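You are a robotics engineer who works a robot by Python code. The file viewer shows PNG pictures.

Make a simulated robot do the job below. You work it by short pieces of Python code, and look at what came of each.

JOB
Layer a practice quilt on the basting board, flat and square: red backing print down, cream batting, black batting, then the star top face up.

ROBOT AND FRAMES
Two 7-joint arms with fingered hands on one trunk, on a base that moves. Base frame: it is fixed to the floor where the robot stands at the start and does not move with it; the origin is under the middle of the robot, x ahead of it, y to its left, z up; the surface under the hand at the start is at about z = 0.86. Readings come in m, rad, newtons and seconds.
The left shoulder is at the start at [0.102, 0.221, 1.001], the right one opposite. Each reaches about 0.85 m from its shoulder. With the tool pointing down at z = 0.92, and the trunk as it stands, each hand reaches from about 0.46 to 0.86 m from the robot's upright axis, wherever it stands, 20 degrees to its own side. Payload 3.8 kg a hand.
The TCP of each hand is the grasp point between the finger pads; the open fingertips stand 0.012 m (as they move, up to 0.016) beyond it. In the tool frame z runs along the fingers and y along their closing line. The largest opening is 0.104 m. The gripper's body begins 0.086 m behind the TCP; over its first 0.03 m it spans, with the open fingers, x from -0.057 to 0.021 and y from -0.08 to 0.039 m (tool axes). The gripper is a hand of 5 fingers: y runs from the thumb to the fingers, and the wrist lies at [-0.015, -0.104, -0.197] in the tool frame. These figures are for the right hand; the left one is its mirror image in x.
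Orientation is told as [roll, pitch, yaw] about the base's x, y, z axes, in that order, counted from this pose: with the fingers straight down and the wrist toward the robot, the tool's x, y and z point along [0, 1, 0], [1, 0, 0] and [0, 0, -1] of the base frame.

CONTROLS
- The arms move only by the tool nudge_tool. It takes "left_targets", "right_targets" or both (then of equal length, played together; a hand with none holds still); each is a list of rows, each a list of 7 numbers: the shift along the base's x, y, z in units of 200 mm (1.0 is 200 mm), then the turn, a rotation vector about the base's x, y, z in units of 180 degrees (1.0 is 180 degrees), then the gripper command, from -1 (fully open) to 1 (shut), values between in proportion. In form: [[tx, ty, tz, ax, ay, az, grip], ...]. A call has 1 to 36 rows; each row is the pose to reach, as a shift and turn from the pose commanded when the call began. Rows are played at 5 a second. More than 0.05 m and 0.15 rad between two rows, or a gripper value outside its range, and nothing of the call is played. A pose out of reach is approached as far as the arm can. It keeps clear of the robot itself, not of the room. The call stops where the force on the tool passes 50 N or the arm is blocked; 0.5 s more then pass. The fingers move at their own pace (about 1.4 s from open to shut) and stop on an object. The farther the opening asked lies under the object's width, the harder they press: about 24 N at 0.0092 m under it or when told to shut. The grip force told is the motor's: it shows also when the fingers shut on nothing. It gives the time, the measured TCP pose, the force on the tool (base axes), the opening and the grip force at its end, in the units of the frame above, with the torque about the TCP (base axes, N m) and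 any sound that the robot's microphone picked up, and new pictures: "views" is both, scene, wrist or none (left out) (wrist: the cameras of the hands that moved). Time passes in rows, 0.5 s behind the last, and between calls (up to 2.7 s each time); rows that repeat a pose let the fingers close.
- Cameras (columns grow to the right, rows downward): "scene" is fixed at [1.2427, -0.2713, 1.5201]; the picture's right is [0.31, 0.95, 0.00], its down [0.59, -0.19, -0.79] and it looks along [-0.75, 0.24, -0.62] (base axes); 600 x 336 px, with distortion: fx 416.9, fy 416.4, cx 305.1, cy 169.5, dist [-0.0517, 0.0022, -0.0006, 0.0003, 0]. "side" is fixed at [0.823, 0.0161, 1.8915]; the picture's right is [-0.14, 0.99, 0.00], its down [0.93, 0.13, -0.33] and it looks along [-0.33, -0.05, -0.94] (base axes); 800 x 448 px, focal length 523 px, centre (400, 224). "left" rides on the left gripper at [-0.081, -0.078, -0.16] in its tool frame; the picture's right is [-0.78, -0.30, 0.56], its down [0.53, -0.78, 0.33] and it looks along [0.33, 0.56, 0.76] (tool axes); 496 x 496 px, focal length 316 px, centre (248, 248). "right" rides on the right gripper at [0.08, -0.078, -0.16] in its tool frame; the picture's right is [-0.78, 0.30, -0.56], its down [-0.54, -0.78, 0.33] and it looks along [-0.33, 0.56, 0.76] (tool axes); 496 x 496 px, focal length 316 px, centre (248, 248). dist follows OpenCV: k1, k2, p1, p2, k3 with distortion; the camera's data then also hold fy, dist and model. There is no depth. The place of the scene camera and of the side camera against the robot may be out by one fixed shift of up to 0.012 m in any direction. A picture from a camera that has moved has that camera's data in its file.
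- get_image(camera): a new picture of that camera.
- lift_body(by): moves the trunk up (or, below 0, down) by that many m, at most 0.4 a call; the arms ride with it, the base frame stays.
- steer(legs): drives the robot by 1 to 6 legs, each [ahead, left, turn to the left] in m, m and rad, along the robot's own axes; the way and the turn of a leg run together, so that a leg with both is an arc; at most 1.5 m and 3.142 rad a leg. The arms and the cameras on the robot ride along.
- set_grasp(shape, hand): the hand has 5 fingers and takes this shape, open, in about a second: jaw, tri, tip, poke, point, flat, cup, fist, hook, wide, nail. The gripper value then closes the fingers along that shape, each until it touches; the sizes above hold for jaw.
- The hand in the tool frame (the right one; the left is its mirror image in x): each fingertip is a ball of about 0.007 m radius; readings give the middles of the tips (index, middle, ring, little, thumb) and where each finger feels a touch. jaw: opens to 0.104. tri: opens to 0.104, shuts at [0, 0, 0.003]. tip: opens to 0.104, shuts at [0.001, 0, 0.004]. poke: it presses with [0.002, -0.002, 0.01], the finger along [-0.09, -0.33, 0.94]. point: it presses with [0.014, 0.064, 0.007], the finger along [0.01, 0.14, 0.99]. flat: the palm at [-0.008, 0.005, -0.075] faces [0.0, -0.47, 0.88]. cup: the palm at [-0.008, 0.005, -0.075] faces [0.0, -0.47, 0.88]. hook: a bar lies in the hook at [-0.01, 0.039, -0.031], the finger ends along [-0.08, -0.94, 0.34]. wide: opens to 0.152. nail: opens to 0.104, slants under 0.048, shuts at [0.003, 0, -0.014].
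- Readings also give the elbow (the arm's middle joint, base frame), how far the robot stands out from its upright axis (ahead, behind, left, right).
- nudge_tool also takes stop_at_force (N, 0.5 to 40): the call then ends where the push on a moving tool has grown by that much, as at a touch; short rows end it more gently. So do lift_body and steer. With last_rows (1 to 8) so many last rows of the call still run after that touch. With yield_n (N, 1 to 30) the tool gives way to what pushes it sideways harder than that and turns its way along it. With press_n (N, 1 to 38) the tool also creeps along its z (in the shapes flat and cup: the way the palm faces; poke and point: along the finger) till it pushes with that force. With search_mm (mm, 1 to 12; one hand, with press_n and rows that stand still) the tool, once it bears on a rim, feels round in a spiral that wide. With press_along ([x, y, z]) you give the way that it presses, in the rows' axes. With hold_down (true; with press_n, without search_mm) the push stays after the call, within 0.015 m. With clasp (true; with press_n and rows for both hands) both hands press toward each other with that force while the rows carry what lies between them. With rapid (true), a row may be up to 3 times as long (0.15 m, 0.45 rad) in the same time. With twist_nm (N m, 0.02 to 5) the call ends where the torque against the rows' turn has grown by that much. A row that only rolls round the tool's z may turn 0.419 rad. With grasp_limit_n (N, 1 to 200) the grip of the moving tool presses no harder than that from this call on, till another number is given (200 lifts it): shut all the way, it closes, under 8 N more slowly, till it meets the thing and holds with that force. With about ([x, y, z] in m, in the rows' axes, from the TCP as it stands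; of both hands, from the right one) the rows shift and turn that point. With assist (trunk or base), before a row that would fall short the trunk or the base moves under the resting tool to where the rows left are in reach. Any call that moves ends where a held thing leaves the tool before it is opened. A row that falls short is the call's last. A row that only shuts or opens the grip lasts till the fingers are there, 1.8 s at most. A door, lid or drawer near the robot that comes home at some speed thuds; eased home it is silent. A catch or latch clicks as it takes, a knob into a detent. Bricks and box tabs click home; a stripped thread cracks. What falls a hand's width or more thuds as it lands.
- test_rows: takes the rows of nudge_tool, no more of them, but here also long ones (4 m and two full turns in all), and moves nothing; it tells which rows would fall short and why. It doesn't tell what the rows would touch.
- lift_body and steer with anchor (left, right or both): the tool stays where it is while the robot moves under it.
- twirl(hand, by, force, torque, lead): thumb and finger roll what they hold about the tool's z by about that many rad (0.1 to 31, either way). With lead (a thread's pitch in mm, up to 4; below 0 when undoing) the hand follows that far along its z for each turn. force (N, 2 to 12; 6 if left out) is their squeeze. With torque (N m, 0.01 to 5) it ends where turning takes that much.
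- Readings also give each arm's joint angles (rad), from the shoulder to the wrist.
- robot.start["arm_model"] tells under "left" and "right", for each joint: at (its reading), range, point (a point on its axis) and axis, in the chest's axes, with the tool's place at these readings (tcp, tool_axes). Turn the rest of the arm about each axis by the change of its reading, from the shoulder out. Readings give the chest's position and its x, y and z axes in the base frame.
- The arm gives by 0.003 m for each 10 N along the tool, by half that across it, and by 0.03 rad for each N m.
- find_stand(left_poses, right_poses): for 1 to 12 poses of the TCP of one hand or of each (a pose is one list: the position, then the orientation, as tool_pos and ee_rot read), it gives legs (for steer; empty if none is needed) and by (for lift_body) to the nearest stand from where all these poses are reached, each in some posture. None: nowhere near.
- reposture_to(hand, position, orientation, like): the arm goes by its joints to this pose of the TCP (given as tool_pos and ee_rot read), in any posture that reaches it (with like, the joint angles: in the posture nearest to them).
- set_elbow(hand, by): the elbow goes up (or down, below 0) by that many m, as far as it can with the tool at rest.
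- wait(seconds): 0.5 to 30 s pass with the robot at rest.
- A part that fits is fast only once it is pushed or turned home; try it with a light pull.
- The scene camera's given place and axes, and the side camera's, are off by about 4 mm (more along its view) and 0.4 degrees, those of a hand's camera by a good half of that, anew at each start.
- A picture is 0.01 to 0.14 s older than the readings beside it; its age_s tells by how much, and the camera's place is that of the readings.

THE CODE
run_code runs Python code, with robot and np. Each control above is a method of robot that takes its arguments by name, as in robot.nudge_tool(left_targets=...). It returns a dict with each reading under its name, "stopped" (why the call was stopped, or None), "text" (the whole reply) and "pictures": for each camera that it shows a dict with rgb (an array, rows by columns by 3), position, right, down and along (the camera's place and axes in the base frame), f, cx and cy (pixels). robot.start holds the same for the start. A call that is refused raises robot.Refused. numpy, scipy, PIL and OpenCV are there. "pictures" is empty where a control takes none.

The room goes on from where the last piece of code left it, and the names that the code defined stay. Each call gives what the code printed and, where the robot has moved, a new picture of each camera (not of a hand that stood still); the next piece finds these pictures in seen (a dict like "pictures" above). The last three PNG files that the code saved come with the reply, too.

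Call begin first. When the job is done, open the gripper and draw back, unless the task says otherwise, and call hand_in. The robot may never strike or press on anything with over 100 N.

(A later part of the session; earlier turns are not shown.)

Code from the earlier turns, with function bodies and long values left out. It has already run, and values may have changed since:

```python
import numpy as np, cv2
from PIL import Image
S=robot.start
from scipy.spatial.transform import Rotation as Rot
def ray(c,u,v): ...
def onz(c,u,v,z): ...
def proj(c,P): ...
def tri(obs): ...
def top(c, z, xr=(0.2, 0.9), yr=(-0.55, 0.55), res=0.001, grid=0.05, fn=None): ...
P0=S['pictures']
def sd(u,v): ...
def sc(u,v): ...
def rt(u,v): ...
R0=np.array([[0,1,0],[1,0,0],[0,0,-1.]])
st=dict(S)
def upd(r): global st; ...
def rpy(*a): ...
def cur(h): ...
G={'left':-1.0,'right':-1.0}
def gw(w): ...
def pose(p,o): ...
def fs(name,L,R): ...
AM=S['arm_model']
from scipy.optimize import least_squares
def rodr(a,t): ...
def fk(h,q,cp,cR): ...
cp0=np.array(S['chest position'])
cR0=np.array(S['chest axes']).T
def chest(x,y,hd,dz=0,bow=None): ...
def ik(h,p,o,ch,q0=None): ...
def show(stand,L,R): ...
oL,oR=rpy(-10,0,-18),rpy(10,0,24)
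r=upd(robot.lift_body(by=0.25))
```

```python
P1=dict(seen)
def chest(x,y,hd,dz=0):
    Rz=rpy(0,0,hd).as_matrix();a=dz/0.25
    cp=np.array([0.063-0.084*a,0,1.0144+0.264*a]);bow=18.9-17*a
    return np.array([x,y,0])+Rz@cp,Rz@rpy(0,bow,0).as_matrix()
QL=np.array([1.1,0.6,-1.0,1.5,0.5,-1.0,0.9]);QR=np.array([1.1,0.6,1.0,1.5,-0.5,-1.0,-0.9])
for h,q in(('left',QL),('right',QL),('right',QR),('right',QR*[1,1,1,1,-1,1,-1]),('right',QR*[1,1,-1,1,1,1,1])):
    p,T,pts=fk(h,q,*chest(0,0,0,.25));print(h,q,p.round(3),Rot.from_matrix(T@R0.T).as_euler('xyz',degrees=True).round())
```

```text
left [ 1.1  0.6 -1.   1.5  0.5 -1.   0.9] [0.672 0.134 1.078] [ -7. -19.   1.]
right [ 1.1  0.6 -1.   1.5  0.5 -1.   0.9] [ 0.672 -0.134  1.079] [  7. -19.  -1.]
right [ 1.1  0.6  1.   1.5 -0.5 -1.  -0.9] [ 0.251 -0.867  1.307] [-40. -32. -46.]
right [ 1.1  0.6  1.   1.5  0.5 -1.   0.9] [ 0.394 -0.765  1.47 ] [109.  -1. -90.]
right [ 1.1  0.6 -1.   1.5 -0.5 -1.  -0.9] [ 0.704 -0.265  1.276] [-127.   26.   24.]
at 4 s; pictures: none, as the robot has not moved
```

```python
def show(stand,L,R):
    ch=chest(*stand);print('stand',stand)
    for h,ps in(('left',L),('right',R)):
        q=QL.copy()
        for p,o in ps:
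            q,e,mg,pts=ik(h,np.array(p),o,ch,q)
            print('  ',h,p,'err %.3f mg %.2f'%(e,mg),q.round(2),'elb',pts[3].round(2))
oL,oR=rpy(-10,0,-24),rpy(10,0,24)
for stand in[(0.08,-0.12,-12,0.25),(0.05,-0.1,-15,0.18),(0.05,-0.1,-15,0.12)]:
    show(stand,[((0.64,-0.15,0.885),oL),((0.55,-0.15,1.13),oL),((0.43,-0.17,0.885),oL),((0.8,-0.24,0.87),oL)],[((0.665,-0.34,0.885),oR),((0.57,-0.34,1.13),oR),((0.45,-0.37,0.885),oR),((0.79,-0.4,0.87),oR)])
```

```text
stand (0.08, -0.12, -12, 0.25)
   left (0.64, -0.15, 0.885) err 0.000 mg 0.99 [ 0.8   0.6  -1.05  1.52  0.69 -0.92  0.69] elb [0.36 0.19 1.1 ]
   left (0.55, -0.15, 1.13) err 0.000 mg 0.44 [ 1.27  0.81 -1.07  2.07  1.04 -1.4   1.  ] elb [0.39 0.24 1.22]
   left (0.43, -0.17, 0.885) err 0.000 mg 0.33 [ 0.47  0.73 -1.13  2.18  0.21 -1.2   1.14] elb [0.29 0.24 1.07]
   left (0.8, -0.24, 0.87) err 0.039 mg 0.16 [ 1.21 -0.1  -1.07  0.19  1.12 -0.57  0.04] elb [ 0.4  -0.02  1.18]
   right (0.665, -0.34, 0.885) err 0.000 mg 0.78 [ 0.98  0.38 -0.98  0.94  1.27 -0.88 -0.29] elb [ 0.27 -0.47  1.13]
   right (0.57, -0.34, 1.13) err 0.000 mg 0.76 [ 1.26  0.81 -1.    1.71  1.41 -1.25  0.22] elb [ 0.22 -0.57  1.22]
   right (0.45, -0.37, 0.885) err 0.000 mg 0.56 [ 0.49  1.08 -0.9   1.95  1.12 -0.75  0.13] elb [ 0.09 -0.6   1.14]
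   right (0.79, -0.4, 0.87) err 0.076 mg 0.16 [ 1.2   0.06 -0.65  0.19  1.22 -0.78 -0.79] elb [ 0.32 -0.4   1.18]
stand (0.05, -0.1, -15, 0.18)
   left (0.64, -0.15, 0.885) err 0.000 mg 0.86 [ 1.08  0.71 -1.13  1.65  0.81 -1.02  0.81] elb [0.39 0.22 1.07]
   left (0.55, -0.15, 1.13) err 0.000 mg 0.51 [ 1.69  0.84 -1.21  2.    1.26 -1.42  1.04] elb [0.41 0.24 1.21]
   left (0.43, -0.17, 0.885) err 0.000 mg 0.19 [ 0.96  0.82 -1.32  2.32  0.44 -1.33  1.35] elb [0.36 0.25 1.06]
   left (0.8, -0.24, 0.87) err 0.020 mg 0.16 [ 1.44 -0.06 -1.32  0.19  1.39 -0.69  0.09] elb [ 0.41 -0.01  1.14]
   right (0.665, -0.34, 0.885) err 0.000 mg 0.76 [ 1.22  0.36 -1.03  0.95  1.34 -0.99 -0.25] elb [ 0.26 -0.47  1.09]
   right (0.57, -0.34, 1.13) err 0.000 mg 0.63 [ 1.53  0.69 -1.    1.53  1.5  -1.37  0.17] elb [ 0.22 -0.55  1.18]
   right (0.45, -0.37, 0.885) err 0.000 mg 0.52 [ 0.8   1.1  -0.92  2.    1.27 -0.9   0.11] elb [ 0.08 -0.59  1.09]
   right (0.79, -0.4, 0.87) err 0.076 mg 0.16 [ 1.39  0.03 -0.66  0.19  1.19 -0.88 -0.73] elb [ 0.31 -0.39  1.14]
stand (0.05, -0.1, -15, 0.12)
   left (0.64, -0.15, 0.885) err 0.000 mg 0.71 [ 1.21  0.77 -1.06  1.8   0.88 -1.18  0.84] elb [0.41 0.22 1.03]
   left (0.55, -0.15, 1.13) err 0.000 mg 0.45 [ 1.86  0.8  -1.11  1.96  1.37 -1.56  1.04] elb [0.43 0.23 1.17]
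   left (0.43, -0.17, 0.885) err 0.000 mg 0.06 [ 1.42  0.86 -1.49  2.45  0.67 -1.39  1.52] elb [0.41 0.24 1.07]
   left (0.8, -0.24, 0.87) err 0.000 mg 0.46 [ 1.54  0.08 -1.17  0.5   1.14 -0.88  0.27] elb [0.44 0.02 1.08]
   right (0.665, -0.34, 0.885) err 0.000 mg 0.89 [ 1.38  0.48 -1.09  1.18  1.37 -1.07 -0.08] elb [ 0.27 -0.5   1.05]
   right (0.57, -0.34, 1.13) err 0.000 mg 0.63 [ 1.87  0.73 -1.18  1.52  1.69 -1.37  0.21] elb [ 0.23 -0.56  1.17]
   right (0.45, -0.37, 0.885) err 0.000 mg 0.37 [ 1.03  1.21 -0.95  2.14  1.38 -0.97  0.2 ] elb [ 0.08 -0.61  1.06]
   right (0.79, -0.4, 0.87) err 0.051 mg 0.16 [ 1.55  0.02 -0.53  0.19  1.05 -1.01 -0.68] elb [ 0.34 -0.4   1.1 ]
at 4 s; pictures: none, as the robot has not moved
```

```python
def brief(r=None):
    for h in('left','right'):
        print(h,np.round(st[h+'_tool_pos'],4),np.degrees(st[h+'_ee_rot']).round(1),'F',st[h+'_wrist_force'],'w',st[h+'_grip_width'],'gf',st[h+'_gripper_force'],'q',st[h+'_joint angles'],'elb',st[h+'_elbow'])
    print('t',st['time_s'],'stopped',st['stopped'],'base',st['robot x, y, heading'],'chest',st['chest position'])
def drive(x,y,hd,**k):
    bx,by,bh=st['robot x, y, heading'];d=np.array([x-bx,y-by]);dh=np.radians(hd)-bh
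    c,s=np.cos(bh),np.sin(bh);legs=[]
    if np.linalg.norm(d)>0.003: legs.append([float(c*d[0]+s*d[1]),float(-s*d[0]+c*d[1]),0.0])
    if abs(dh)>0.005: legs.append([0.0,0.0,float(dh)])
    return upd(robot.steer(legs=legs,**k))
def chnow(): return np.array(st['chest position']),np.array(st['chest axes']).T
p=np.array([0.55,-0.36,1.28]);o=rpy(10,0,20)
q,e,mg,pts=ik('right',p,o,chnow(),QL);print(q,e,mg)
r=upd(robot.reposture_to(hand='right',position=list(p),orientation=list(o.as_euler('xyz')),like=list(map(float,q))));brief()
r=drive(0.05,-0.09,-12);print(r['text'])
```

```text
[ 1.71614072  1.06130089 -1.12858385  1.25992995  1.69129079 -1.47797817
 -0.05703032] 1.2861320204094347e-05 0.5291518343430193
left [0.6092 0.0671 1.412 ] [0.1 0.  0.1] F [-0.4, -1.2, -0.3] w 0.1038 gf 0.2 q [1.868, -0.049, -0.541, 0.7, 0.496, -1.81, 0.387] elb [0.2943, 0.192, 1.3835]
right [ 0.5497 -0.3603  1.279 ] [ 9.9 -0.1 19.9] F [0.1, -0.1, -0.2] w 0.1034 gf 0.0 q [1.637, 1.049, -1.028, 1.267, 1.641, -1.497, -0.052] elb [0.1838, -0.4623, 1.3054]
t 7.2 stopped None base [0.0009, -0.0004, 0.002] chest [-0.0224, 0.0005, 1.284]
time_s: 9.8
left_tool_pos: [0.659, -0.1523, 1.4127]
left_ee_rot: [0.001, 0.0, -0.211]
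left_wrist_force: [-0.1, 0.1, -0.5]
left_wrist_torque: [0.01, -0.02, 0.02]
left_grip_width: 0.1038
left_gripper_force: 0.0
left_shape: jaw
left_fingertips: [[-0.006, 0.0576, 0.0029], [0.0111, 0.0591, 0.004], [0.0276, 0.0598, -0.0004], [0.0438, 0.0573, -0.0187], [0.0, -0.0598, 0.0018]]
left_joint angles: [1.869, -0.049, -0.541, 0.698, 0.496, -1.81, 0.387]
left_elbow: [0.3759, 0.0345, 1.3836]
right_tool_pos: [0.5108, -0.5574, 1.2801]
right_ee_rot: [0.176, -0.001, 0.134]
right_wrist_force: [0.8, 0.2, -0.1]
right_wrist_torque: [-0.02, -0.03, 0.03]
right_grip_width: 0.1034
right_gripper_force: 0.1
right_shape: jaw
right_fingertips: [[0.0058, 0.0571, 0.0038], [-0.0109, 0.0582, 0.0034], [-0.0278, 0.0587, 0.0001], [-0.0432, 0.0571, -0.0195], [0.0, -0.0592, 0.0022]]
right_joint angles: [1.637, 1.049, -1.026, 1.267, 1.642, -1.499, -0.052]
right_elbow: [0.1334, -0.5804, 1.3051]
trunk travel left (down, up): [-0.354, 0.103]
robot x, y, heading: [0.0475, -0.0907, -0.212]
stands out: [0.685, 0.354, 0.363, 0.525]
chest position: [0.0273, -0.0862, 1.2827]
chest axes: [[0.9773, -0.2099, -0.029], [0.2099, 0.9777, -0.0004], [0.0285, -0.0057, 0.9996]]
at 10 s; pictures: scene, right, left, side
```

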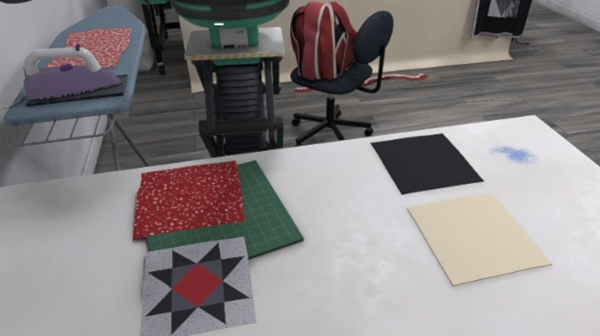

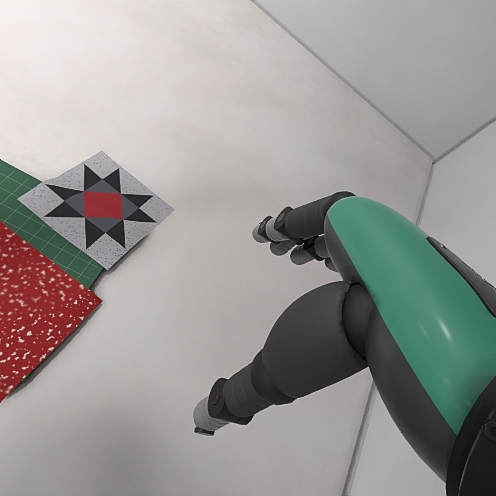

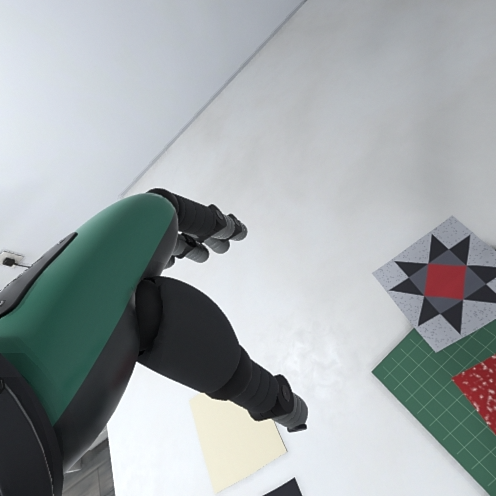

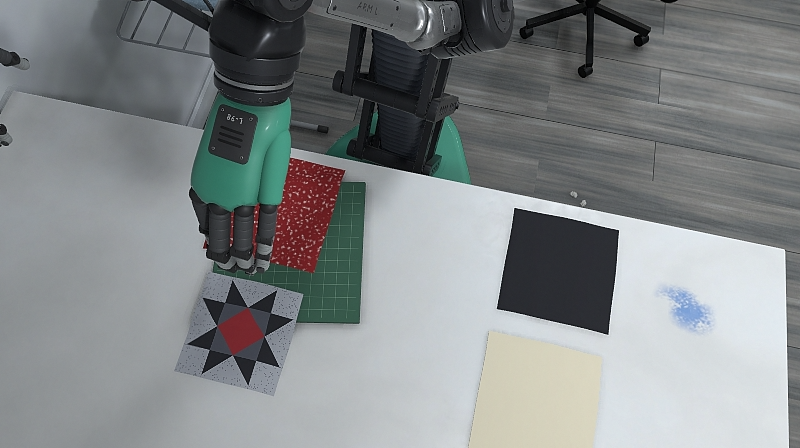

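```python
from scipy.spatial.transform import Slerp
def mkrows(W,step=0.03,astep=0.1,n=None):
    # W: hand -> list of waypoints (p,o,g); None keeps the previous value
    hs=list(W);K=len(W[hs[0]]);rows={h:[] for h in hs}
    b={h:cur(h) for h in hs};prev={h:(b[h][0],b[h][1],G[h]) for h in hs}
    for k in range(K):
        nx={};N=1
        for h in hs:
            p,o,g=(list(W[h][k])+[None,None])[:3]
            p=prev[h][0] if p is None else np.array(p,float);o=prev[h][1] if o is None else o;g=prev[h][2] if g is None else g
            nx[h]=(p,o,g)
            N=max(N,int(np.ceil(np.linalg.norm(p-prev[h][0])/step-1e-6)),int(np.ceil((o*prev[h][1].inv()).magnitude()/astep-1e-6)))
        if n: N=max(N,n)
        for h in hs:
            p0,o0,g0=prev[h];p1,o1,g1=nx[h];dv=(o1*o0.inv()).as_rotvec()
            for i in range(1,N+1):
                a=i/N;p=p0+(p1-p0)*a;o=Rot.from_rotvec(dv*a)*o0
                rows[h].append([float(x) for x in np.r_[(p-b[h][0])/0.2,(o*b[h][1].inv()).as_rotvec()/np.pi,g0+(g1-g0)*a]])
        prev=nx
    return rows,prev
def go(L=None,R=None,step=0.03,astep=0.1,n=None,test=False,**kw):
    W={}
    if L is not None: W['left']=L if isinstance(L,list) else [L]
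    if R is not None: W['right']=R if isinstance(R,list) else [R]
    rows,last=mkrows(W,step,astep,n)
    a={h+'_targets':rows[h] for h in rows}
    if test: return robot.test_rows(**a)['text']
    r=upd(robot.nudge_tool(**a,**kw))
    for h in rows: G[h]=last[h][2]
    if r['stopped']: print('STOPPED:',r['stopped'])
    return r
r=go(L=((0.60,0.0,1.15),rpy(-10,0,-24)),R=((0.58,-0.42,1.15),rpy(10,0,20)));brief()
for shp in('tri','tip','jaw'):
    upd(robot.set_grasp(shape=shp,hand='right'));G['right']=-1
    for w in(0.104,0.06,0.04,0.02,0.0):
        r=go(R=(None,None,gw(w)),n=1)
        print(shp,w,st['right_grip_width'],st['right_gripper_force'],st['right_fingertips'])
print(r['text'])
```

```text
left [6.0060e-01 3.0000e-04 1.1491e+00] [ -9.9  -0.2 -24.1] F [0.0, 0.5, 0.6] w 0.1038 gf 0.0 q [0.82, 0.723, -0.37, 1.873, 0.974, -1.593, 0.431] elb [0.3277, 0.2643, 1.1414]
right [ 0.5781 -0.4184  1.1494] [ 9.7  0.1 19.8] F [-0.3, 0.4, -0.5] w 0.1034 gf 0.0 q [1.408, 0.855, -1.115, 1.381, 1.585, -1.215, -0.038] elb [0.1827, -0.5521, 1.2565]
t 12.9 stopped None base [0.0475, -0.0906, -0.212] chest [0.0273, -0.0853, 1.285]
tri 0.104 0.1018 0.0 [[0.008, 0.0591, 0.0022], [-0.0089, 0.0589, 0.0047], [-0.0255, -0.0081, -0.0549], [-0.036, -0.0093, -0.06], [0.0, -0.0597, 0.0012]]
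tri 0.06 0.0598 0.1 [[0.0088, 0.0366, 0.0045], [-0.0091, 0.0369, 0.0035], [-0.0252, -0.0072, -0.0558], [-0.0365, -0.0073, -0.0619], [-0.0001, -0.0382, 0.0034]]
tri 0.04 0.0407 0.1 [[0.0084, 0.0255, 0.0043], [-0.0087, 0.0268, 0.0042], [-0.0252, -0.0072, -0.0558], [-0.0367, -0.0079, -0.0617], [0.0007, -0.026, 0.0021]]
tri 0.02 0.019 0.0 [[0.0084, 0.014, 0.0026], [-0.0092, 0.0155, 0.0034], [-0.0254, -0.0069, -0.0578], [-0.036, -0.008, -0.0631], [0.0007, -0.0137, 0.0025]]
tri 0.0 0.0 24.2 [[0.0073, 0.0045, 0.004], [-0.0077, 0.0019, 0.0023], [-0.0249, -0.007, -0.0582], [-0.0363, -0.008, -0.0637], [0.0011, -0.0005, 0.0023]]
tip 0.104 0.0974 0.1 [[0.0014, 0.0577, 0.0018], [-0.0085, -0.0039, -0.0472], [-0.0253, -0.0074, -0.0546], [-0.0366, -0.0085, -0.0615], [0.0002, -0.0591, 0.0017]]
tip 0.06 0.0621 0.0 [[0.0003, 0.036, 0.004], [-0.0091, -0.0041, -0.0471], [-0.0253, -0.0074, -0.0546], [-0.036, -0.0079, -0.0625], [0.0004, -0.0374, 0.0026]]
tip 0.04 0.0392 0.1 [[0.0004, 0.026, 0.0034], [-0.0091, -0.0041, -0.0471], [-0.025, -0.008, -0.0564], [-0.0357, -0.0092, -0.0622], [0.0001, -0.0264, 0.0039]]
tip 0.02 0.0196 0.0 [[0.0003, 0.0148, 0.0036], [-0.0091, -0.0041, -0.0471], [-0.025, -0.0077, -0.0558], [-0.0374, -0.008, -0.0616], [0.0005, -0.0178, 0.003]]
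tip 0.0 0.0001 23.8 [[0.0023, 0.0025, 0.0046], [-0.0091, -0.004, -0.0503], [-0.0244, -0.0068, -0.0578], [-0.0359, -0.0077, -0.0637], [-0.0011, -0.005, 0.0022]]
jaw 0.104 0.0972 0.0 [[0.0055, 0.0581, 0.0034], [-0.0105, 0.0593, 0.004], [-0.0278, 0.0595, 0.0], [-0.0439, 0.0555, -0.0184], [-0.0006, -0.0598, 0.0004]]
jaw 0.06 0.0604 0.1 [[0.006, 0.0374, 0.0048], [-0.011, 0.037, 0.0044], [-0.0266, 0.038, 0.0002], [-0.042, 0.0396, -0.0122], [-0.0002, -0.0367, 0.0028]]
jaw 0.04 0.0403 0.0 [[0.0061, 0.0267, 0.0041], [-0.0109, 0.0271, 0.0039], [-0.0271, 0.028, 0.0], [-0.0431, 0.03, -0.0121], [-0.0003, -0.0271, 0.0027]]
jaw 0.02 0.0216 0.0 [[0.0058, 0.0167, 0.004], [-0.0113, 0.0168, 0.0032], [-0.0271, 0.0182, 0.0015], [-0.0431, 0.0201, -0.0123], [-0.0005, -0.0183, 0.0034]]
jaw 0.0 0.0 23.4 [[0.0065, 0.0063, 0.0038], [-0.0104, 0.0026, 0.003], [-0.0276, 0.0038, 0.0006], [-0.0422, 0.0052, -0.0119], [-0.0006, -0.0028, 0.0025]]
time_s: 32.8
left_tool_pos: [0.5994, -0.0002, 1.1493]
left_ee_rot: [-0.172, -0.003, -0.42]
left_wrist_force: [-0.5, 0.0, 0.1]
left_mean force: [0.04, -0.06, -0.13]
left_wrist_torque: [-0.02, -0.01, 0.04]
left_grip_width: 0.1038
left_gripper_force: 0.2
left_shape: jaw
left_fingertips: [[-0.006, 0.0576, 0.0029], [0.0111, 0.0591, 0.004], [0.0276, 0.0598, -0.0004], [0.0438, 0.0573, -0.0187], [0.0, -0.0598, 0.0018]]
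left_joint angles: [0.82, 0.721, -0.37, 1.873, 0.974, -1.595, 0.431]
left_elbow: [0.3277, 0.2643, 1.1414]
right_tool_pos: [0.5792, -0.419, 1.1493]
right_ee_rot: [0.169, -0.001, 0.345]
right_wrist_force: [0.2, 0.1, -0.2]
right_mean force: [0.05, -0.16, -0.02]
right_wrist_torque: [0.01, 0.02, 0.0]
right_grip_width: 0.0
right_gripper_force: 23.4
right_shape: jaw
right_fingertips: [[0.0065, 0.0063, 0.0038], [-0.0104, 0.0026, 0.003], [-0.0276, 0.0038, 0.0006], [-0.0422, 0.0052, -0.0119], [-0.0006, -0.0028, 0.0025]]
right_joint angles: [1.408, 0.855, -1.115, 1.381, 1.585, -1.215, -0.038]
right_elbow: [0.1827, -0.5521, 1.2565]
right joints allow a turn about the tool's z of: [2.443, -1.047]
trunk travel left (down, up): [-0.354, 0.103]
robot x, y, heading: [0.0475, -0.0906, -0.212]
stands out: [0.648, 0.354, 0.485, 0.498]
chest position: [0.0272, -0.0856, 1.285]
chest axes: [[0.9773, -0.2097, -0.0287], [0.2098, 0.9778, 0.0], [0.0281, -0.006, 0.9996]]
at 33 s; pictures: scene, right, left, side
```

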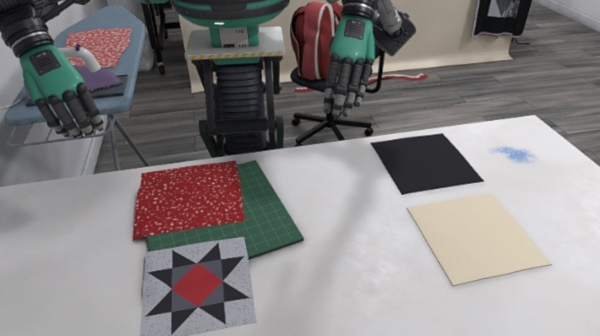

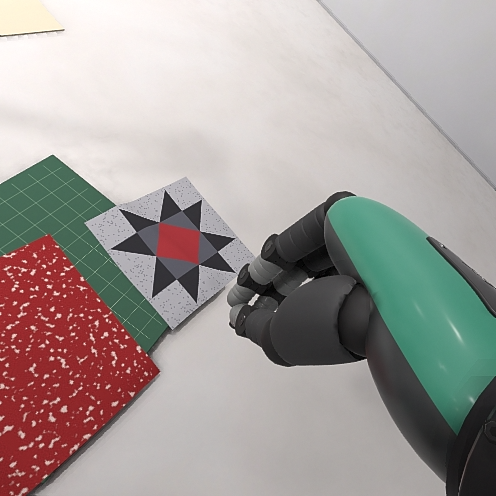

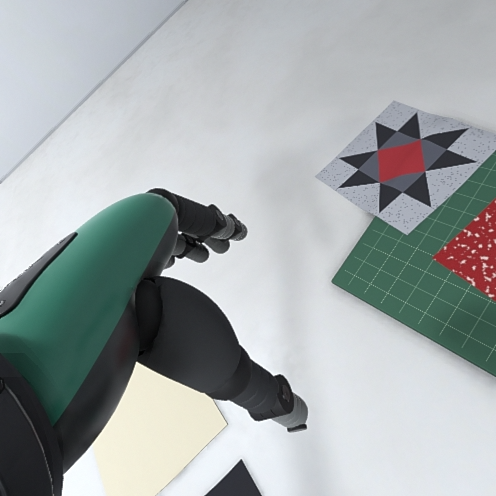

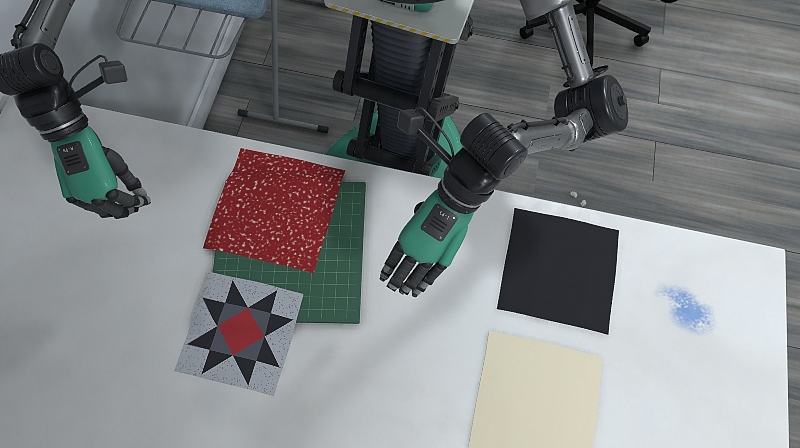

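```python
P2=dict(seen)
for h in('left','right'):
    upd(robot.set_grasp(shape='tri',hand=h));G[h]=-1
upd(robot.lift_body(by=-0.06));brief()
oL,oR=rpy(0,0,-28),rpy(0,0,22)
go(L=((0.60,-0.14,1.0),oL,gw(0.04)),R=((0.58,-0.49,1.0),oR,gw(0.04)))
P3={c:robot.get_image(camera=c)['pictures'][c] for c in('left','right')}
go(L=((0.60,-0.14,0.905),oL),R=((0.58,-0.49,0.89),oR));brief()
def touch(h,dz=0.03,f=2.0,step=0.002):
    p,o=cur(h);a={h[0].upper():(p-[0,0,dz],o)}
    r=go(**a,step=step,stop_at_force=f)
    print(h,'touch',st[h+'_tool_pos'],st[h+'_wrist_force'],[l for l in r['text'].split('\n') if 'touch' in l],st[h+'_fingertips'])
    return r
touch('left');touch('right')
```

```text
left [ 6.0070e-01 -8.0000e-04  1.0904e+00] [ -9.9   0.2 -23.9] F [0.6, 0.7, 1.0] w 0.102 gf 0.0 q [0.845, 0.726, -0.339, 1.918, 0.981, -1.632, 0.45] elb [0.3363, 0.2642, 1.076]
right [ 0.5793 -0.4202  1.091 ] [ 9.9  0.1 19.8] F [0.1, 0.4, 0.0] w 0.099 gf 0.1 q [1.164, 0.719, -0.623, 1.435, 1.299, -1.459, -0.042] elb [0.2066, -0.5339, 1.1315]
t 35.9 stopped None base [0.0476, -0.0907, -0.212] chest [0.0401, -0.0874, 1.2222]
left [ 0.5989 -0.1404  0.9041] [  0.   -0.1 -28.1] F [0.3, -0.4, -0.1] w 0.0401 gf 0.0 q [0.759, 0.447, -0.794, 1.716, 0.476, -1.321, 0.534] elb [0.3318, 0.1828, 1.0225]
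right [ 0.5789 -0.492   0.8878] [ 0.1  0.1 21.8] F [0.1, 0.6, 0.1] w 0.0409 gf 0.0 q [0.822, 0.763, -0.651, 1.312, 1.194, -1.059, -0.391] elb [0.1571, -0.5324, 1.0722]
t 39.0 stopped None base [0.0475, -0.0906, -0.212] chest [0.0399, -0.0885, 1.2223]
STOPPED: stopped in row 14 (left hand): the force on the tool changed by as much as was asked; the commanded pose now lies on the row's line, as far along as the tool got
left touch [0.5989, -0.1408, 0.8821] [-0.7, 0.0, 1.5] ['left_touch: [[-0.0132, 0.0282, 0.0126], -, -, -, [-0.0041, -0.0319, 0.0123]]'] [[-0.0083, 0.0274, 0.0035], [0.0089, 0.027, 0.004], [0.0251, -0.0071, -0.055], [0.036, -0.0079, -0.0616], [0.0, -0.0282, 0.0029]]
STOPPED: stopped in row 11 (right hand): the force on the tool changed by as much as was asked; the commanded pose now lies on the row's line, as far along as the tool got
right touch [0.5784, -0.4911, 0.8719] [0.4, -0.8, 1.6] ['right_touch: [-, -, -, -, [0.0034, -0.0317, 0.0125]]'] [[0.0086, 0.0269, 0.0037], [-0.0082, 0.0268, 0.0041], [-0.025, -0.0074, -0.0556], [-0.036, -0.0084, -0.0615], [0.0, -0.0272, 0.003]]
at 45 s; pictures: scene, right, left, side
```

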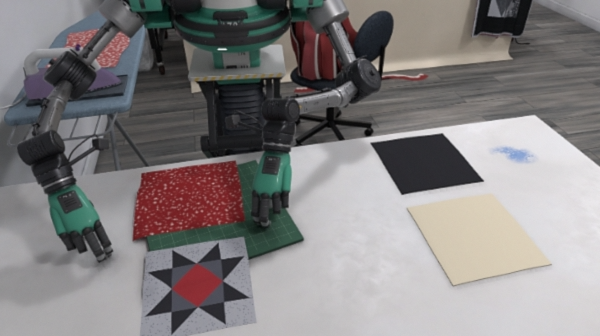

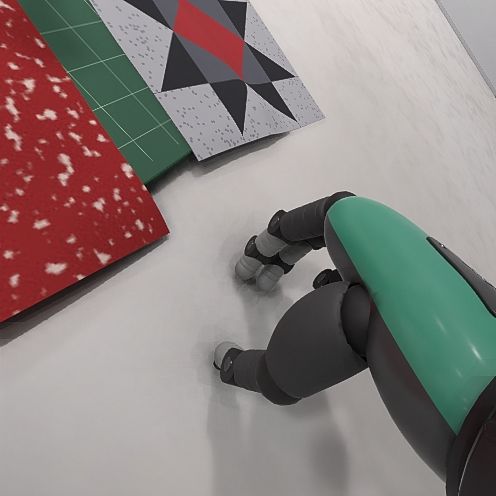

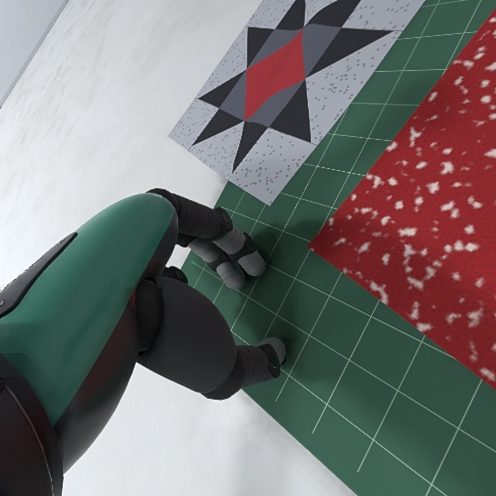

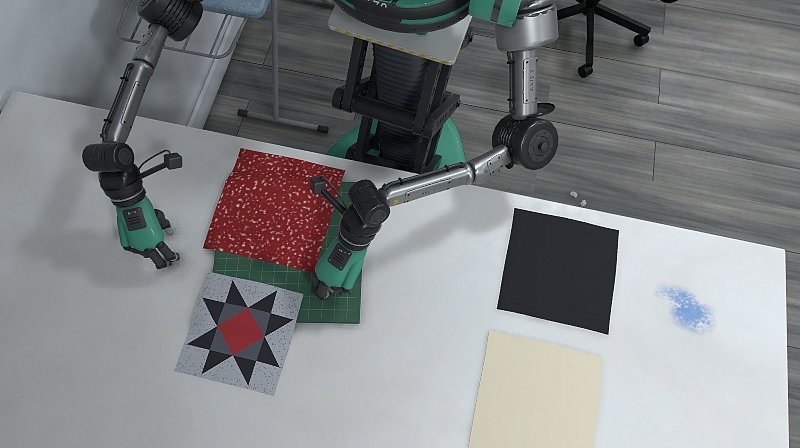

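```python
P4=dict(seen)
ZT,ZB=0.860,0.870
kw=dict(xr=(0.5,0.86),yr=(-0.46,-0.06),res=0.0007,grid=0.02)
def mosaic(ims,fn,cols=2):
    rows=[np.hstack(ims[i:i+cols]+[np.zeros_like(ims[0])]*(cols-len(ims[i:i+cols]))) for i in range(0,len(ims),cols)]
    Image.fromarray(np.vstack(rows)).save(fn)
mosaic([top(P4['left'],0.871,**kw),top(P4['right'],0.871,**kw),top(P3['left'],0.871,**kw),top(P3['right'],0.871,**kw)],'a.png')
mosaic([top(P1['side'],0.871,**kw),top(P1['scene'],0.871,**kw)],'b.png')
```

```text
at 45 s; pictures: a.png, b.png
```

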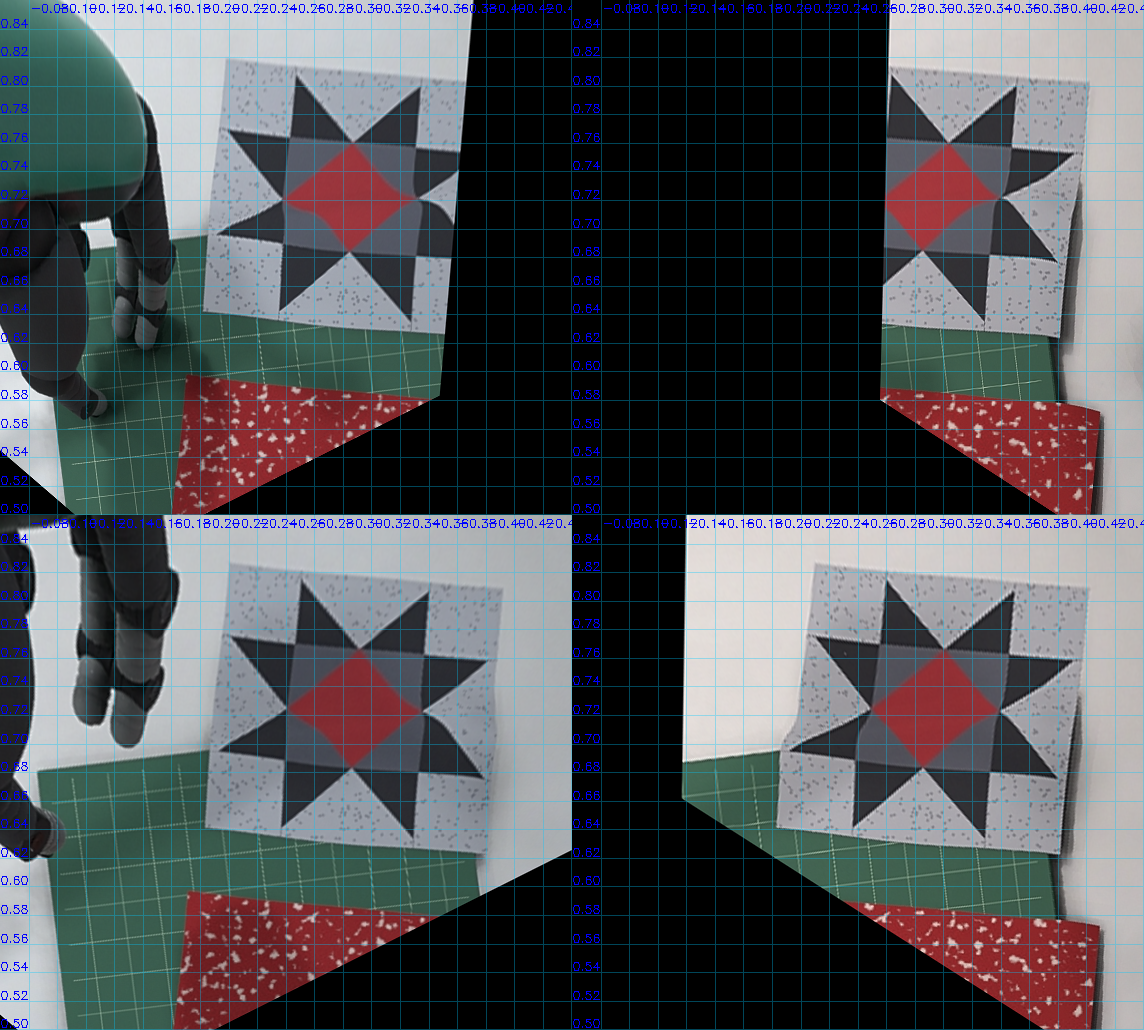

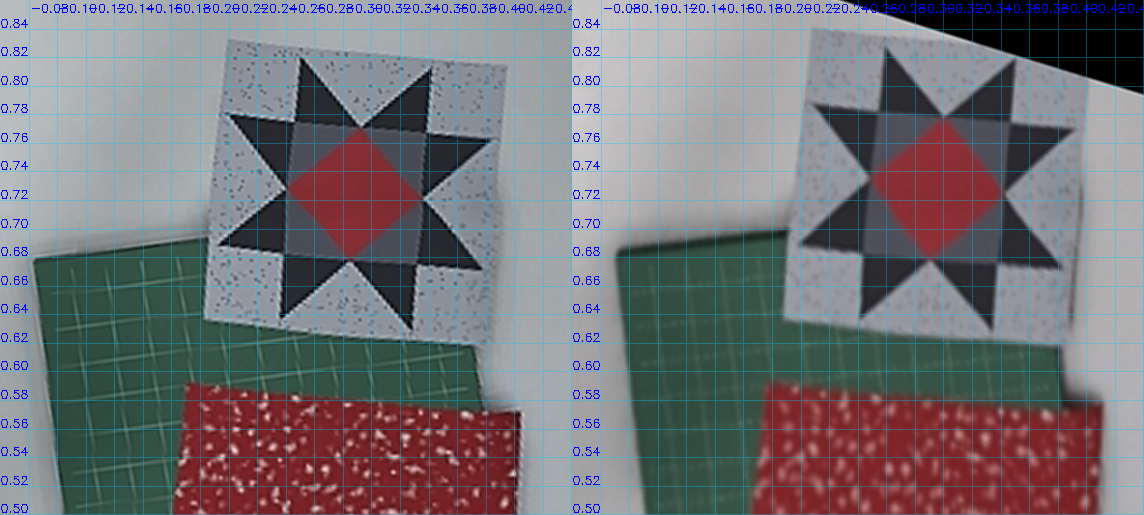

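```python
def up(h,dz): p,o=cur(h);return (p+[0,0,dz],o)
go(L=up('left',0.03),R=up('right',0.06))
oL=rpy(0,0,-38)
go(L=((0.657,-0.232,0.912),oL,gw(0.036)))
go(L=((0.657,-0.232,0.892),oL))
touch('left',0.02)
def pic(c): return robot.get_image(camera=c)['pictures'][c]
def crop(c,P,half=70,sc=4):
    u,v=proj(c,np.array(P,float));M=np.array([[sc,0,-(u-half-0.5)*sc],[0,sc,-(v-half-0.5)*sc]],float)
    return cv2.warpAffine(c['rgb'],M,(int(2*half*sc),int(2*half*sc)),flags=cv2.INTER_CUBIC)
a=pic('left')
r=go(L=(None,None,None),n=4,press_n=4);print(r['text'][:700])
b=pic('left')
mosaic([crop(a,cur('left')[0]),crop(b,cur('left')[0])],'a.png')
```

```text
STOPPED: stopped in row 6 (left hand): the force on the tool changed by as much as was asked; the commanded pose now lies on the row's line, as far along as the tool got
left touch [0.6571, -0.2353, 0.8817] [-0.3, 0.1, 0.9] [] [[-0.0089, 0.0244, 0.0038], [0.0086, 0.0253, 0.003], [0.0251, -0.0071, -0.055], [0.036, -0.0079, -0.0616], [-0.0002, -0.0254, 0.0029]]
time_s: 51.0
left_tool_pos: [0.6577, -0.2336, 0.883]
left_ee_rot: [-0.006, -0.007, -0.668]
left_wrist_force: [-0.1, 0.9, 4.7]
left_mean force: [-0.24, 0.19, 3.2]
left_wrist_torque: [-0.06, -0.08, -0.02]
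left_grip_width: 0.0363
left_gripper_force: 0.1
left_shape: tri
left_fingertips: [[-0.0081, 0.0239, 0.0037], [0.0086, 0.0253, 0.003], [0.0251, -0.0071, -0.055], [0.036, -0.0079, -0.0616], [-0.0002, -0.0254, 0.0029]]
left_joint angles: [0.96, 0.134, -0.846, 1.145, 0.555, -1.087, 0.248]
left_elbow: [0.3629, 0.0866, 1.0524]
right_tool_pos: [0.5772, -0.492, 0.9319]
right_ee_rot: [0.002, 0.001, 0.38]
right_wrist_force: [0.7, -0.1, -0.1]
right_mean force: [0.07, 0.41, 0.17]
right_wrist_torque: [0.0
at 51 s; pictures: scene, right, left, side, a.png
```

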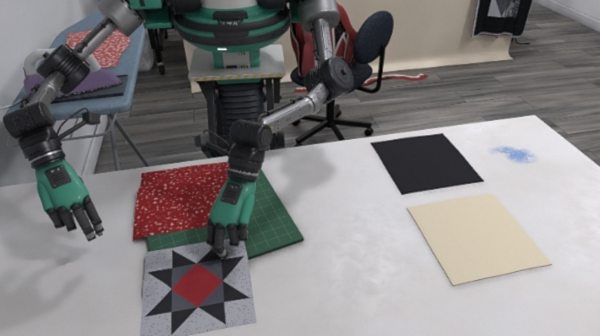

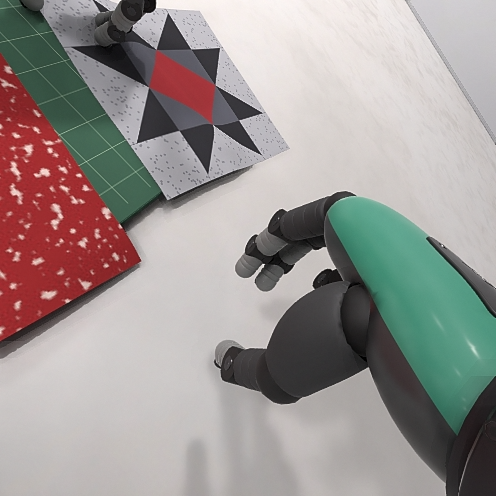

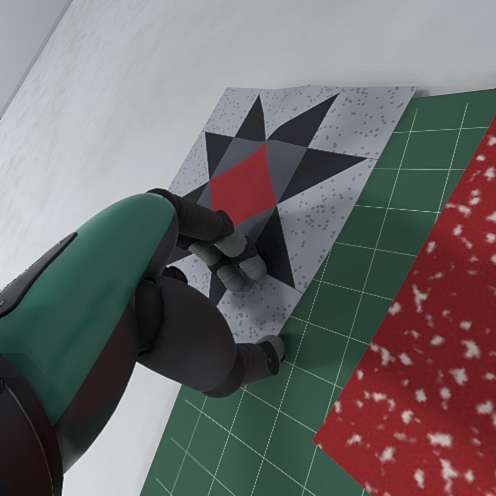

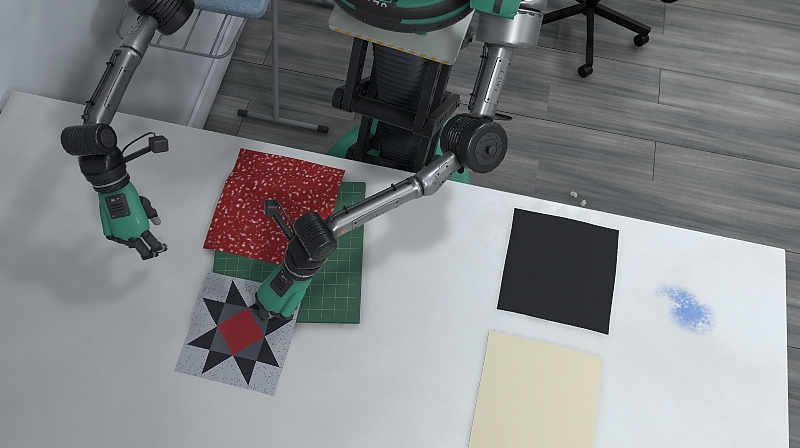

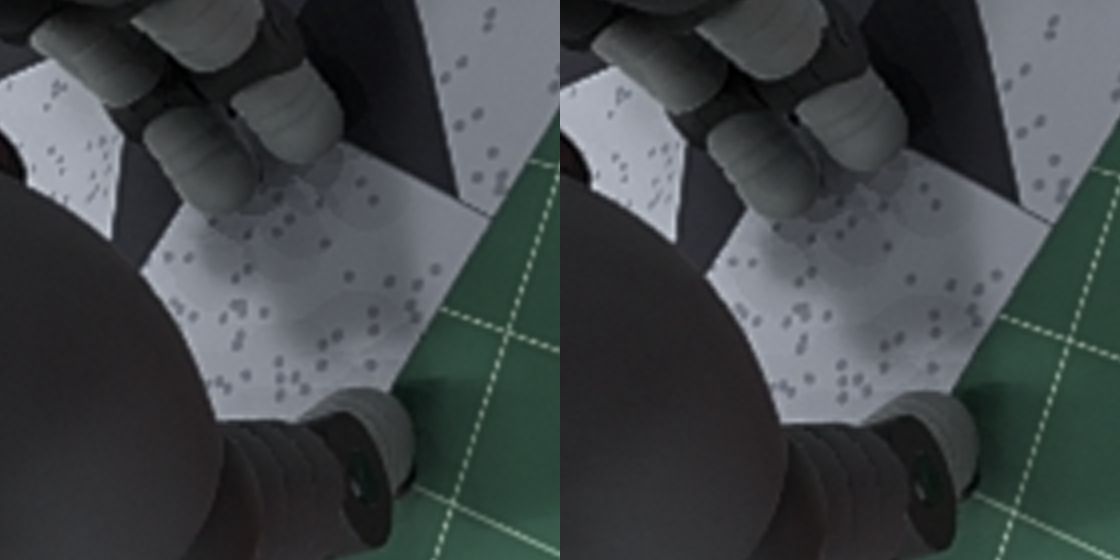

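```python
def tch(r): return [l for l in r['text'].split('\n') if 'touch' in l or 'sound' in l]
ims=[]
for w in(0.02,0.008,0.0):
    r=go(L=(None,None,gw(w)),n=3,press_n=4)
    print(w,st['left_tool_pos'],st['left_wrist_force'],st['left_grip_width'],st['left_gripper_force'],tch(r),st['left_fingertips'])
    ims.append(crop(pic('left'),cur('left')[0]))
mosaic(ims,'a.png',3)
```

```text
STOPPED: stopped in row 3 (left hand): the held thing left the tool; the commanded pose is now the measured one
0.02 [0.6575, -0.2335, 0.8827] [-0.3, 0.7, 5.0] 0.017 0.1 [] [[-0.0091, 0.0155, 0.0041], [0.0082, 0.0154, 0.0031], [0.0255, -0.0066, -0.0589], [0.0359, -0.0075, -0.0647], [-0.0007, -0.0142, 0.002]]
STOPPED: stopped in row 3 (left hand): the held thing left the tool; the commanded pose is now the measured one
0.008 [0.6562, -0.2345, 0.8821] [-0.1, -0.8, 0.5] 0.0078 21.7 [] [[-0.0084, 0.008, 0.0023], [0.0086, 0.0064, 0.001], [0.0255, -0.0066, -0.0589], [0.0359, -0.0075, -0.0647], [-0.0015, -0.0012, -0.0006]]
0.0 [0.6566, -0.2343, 0.8839] [0.3, 0.6, 5.5] 0.0 12.3 [] [[-0.0094, 0.0029, 0.0035], [0.0088, 0.0019, 0.0051], [0.0246, -0.008, -0.0559], [0.0364, -0.0088, -0.0623], [0.0005, -0.005, 0.0039]]
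at 55 s; pictures: scene, left, side, a.png
```

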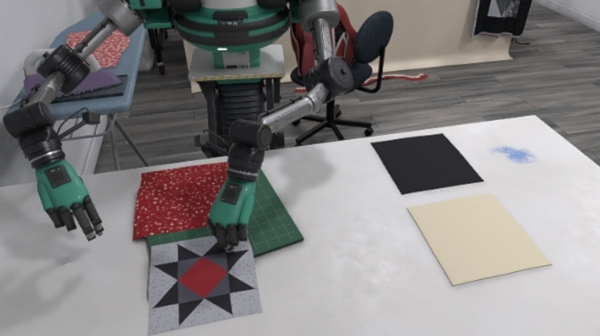

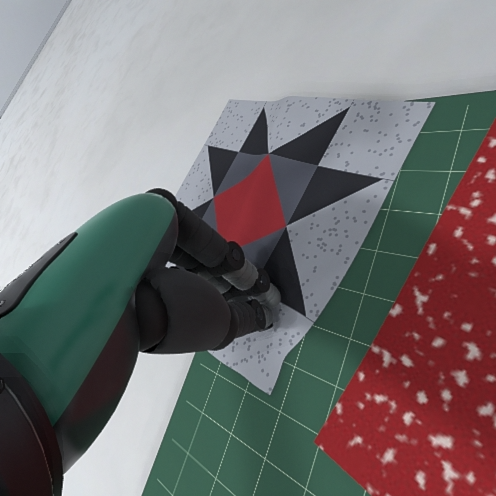

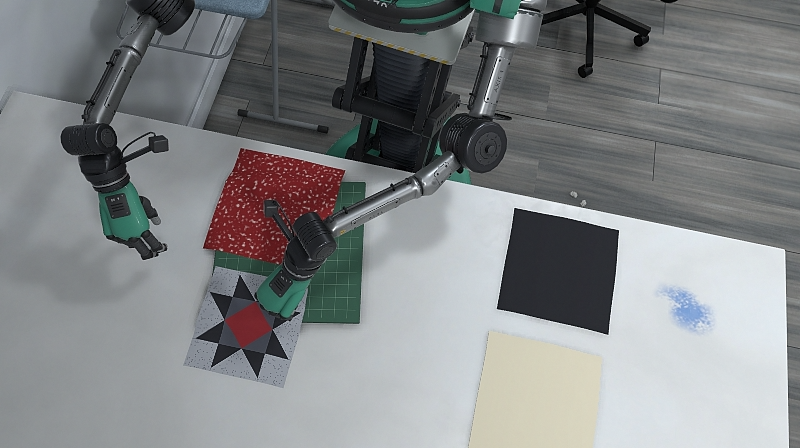

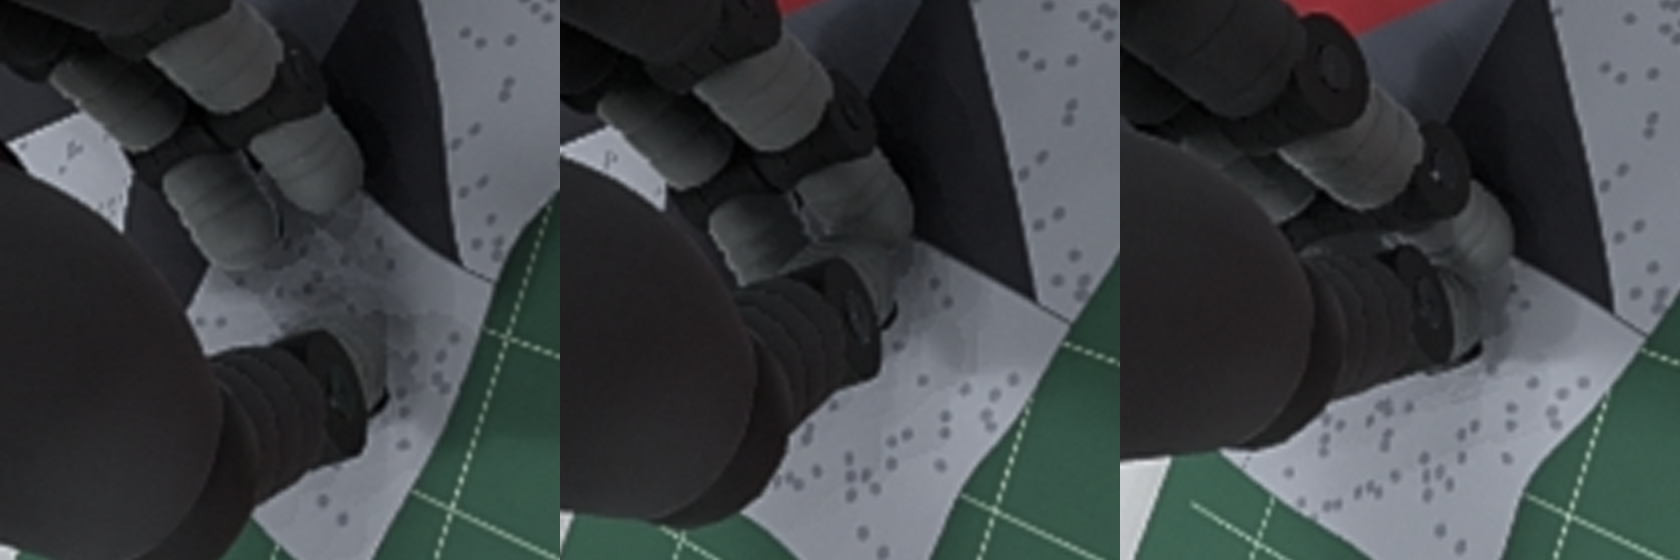

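```python
r=go(L=(None,None,1.0),n=3,press_n=4);print(st['left_grip_width'],st['left_gripper_force'],tch(r))
r=go(L=up('left',0.025),step=0.005)
print(st['left_tool_pos'],st['left_wrist_force'],st['left_grip_width'],st['left_gripper_force'],tch(r),st['left_fingertips'])
mosaic([crop(pic('left'),cur('left')[0],100,3),crop(pic('scene'),cur('left')[0],50,6)],'a.png',2)
```

```text
0.0 24.1 []
[0.6567, -0.2352, 0.9041] [0.7, 0.5, 0.7] 0.0 24.5 [] [[-0.0074, 0.0022, 0.0032], [0.0098, 0.0011, 0.0016], [0.0253, -0.0064, -0.0598], [0.0366, -0.0071, -0.0658], [0.0011, -0.0002, 0.0013]]
at 58 s; pictures: scene, left, side, a.png
```

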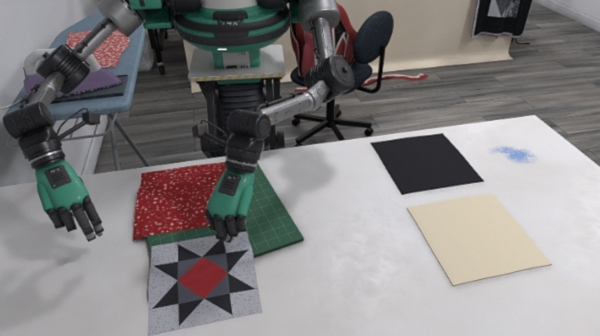

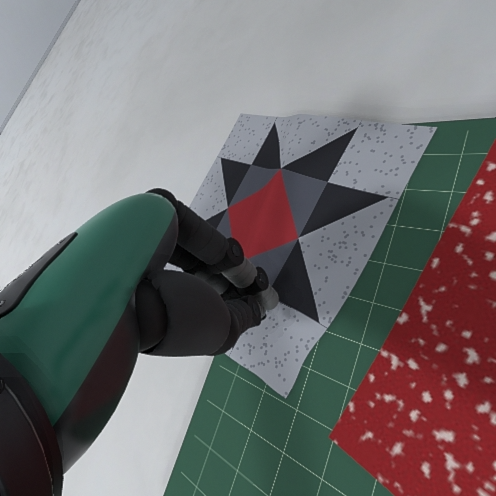

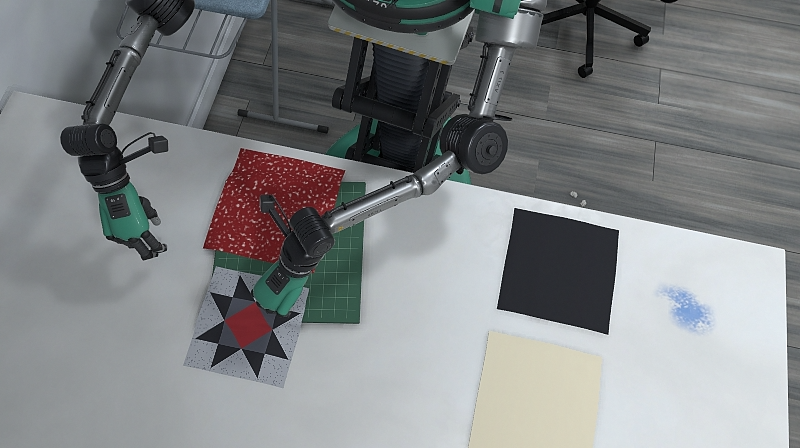

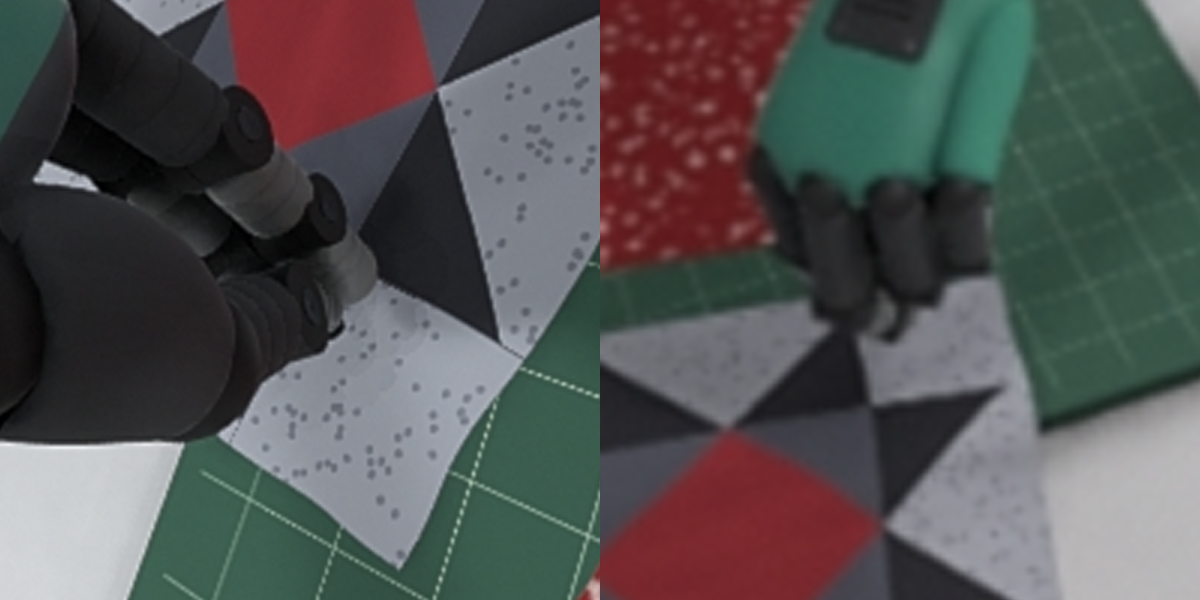

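```python
def hs(h,r=None): print(h,st[h+'_tool_pos'],'F',st[h+'_wrist_force'],'T',st[h+'_wrist_torque'],'w',st[h+'_grip_width'],'gf',st[h+'_gripper_force'],tch(r) if r else '',[st[h+'_fingertips'][i] for i in(0,1,4)])
go(L=up('left',0.02));go(L=(None,None,gw(0.04)))
a=pic('left')
top(a,0.871,xr=(0.56,0.76),yr=(-0.34,-0.14),res=0.0003,grid=0.02,fn='a.png')
```

```text
at 61 s; pictures: scene, left, side, a.png
```

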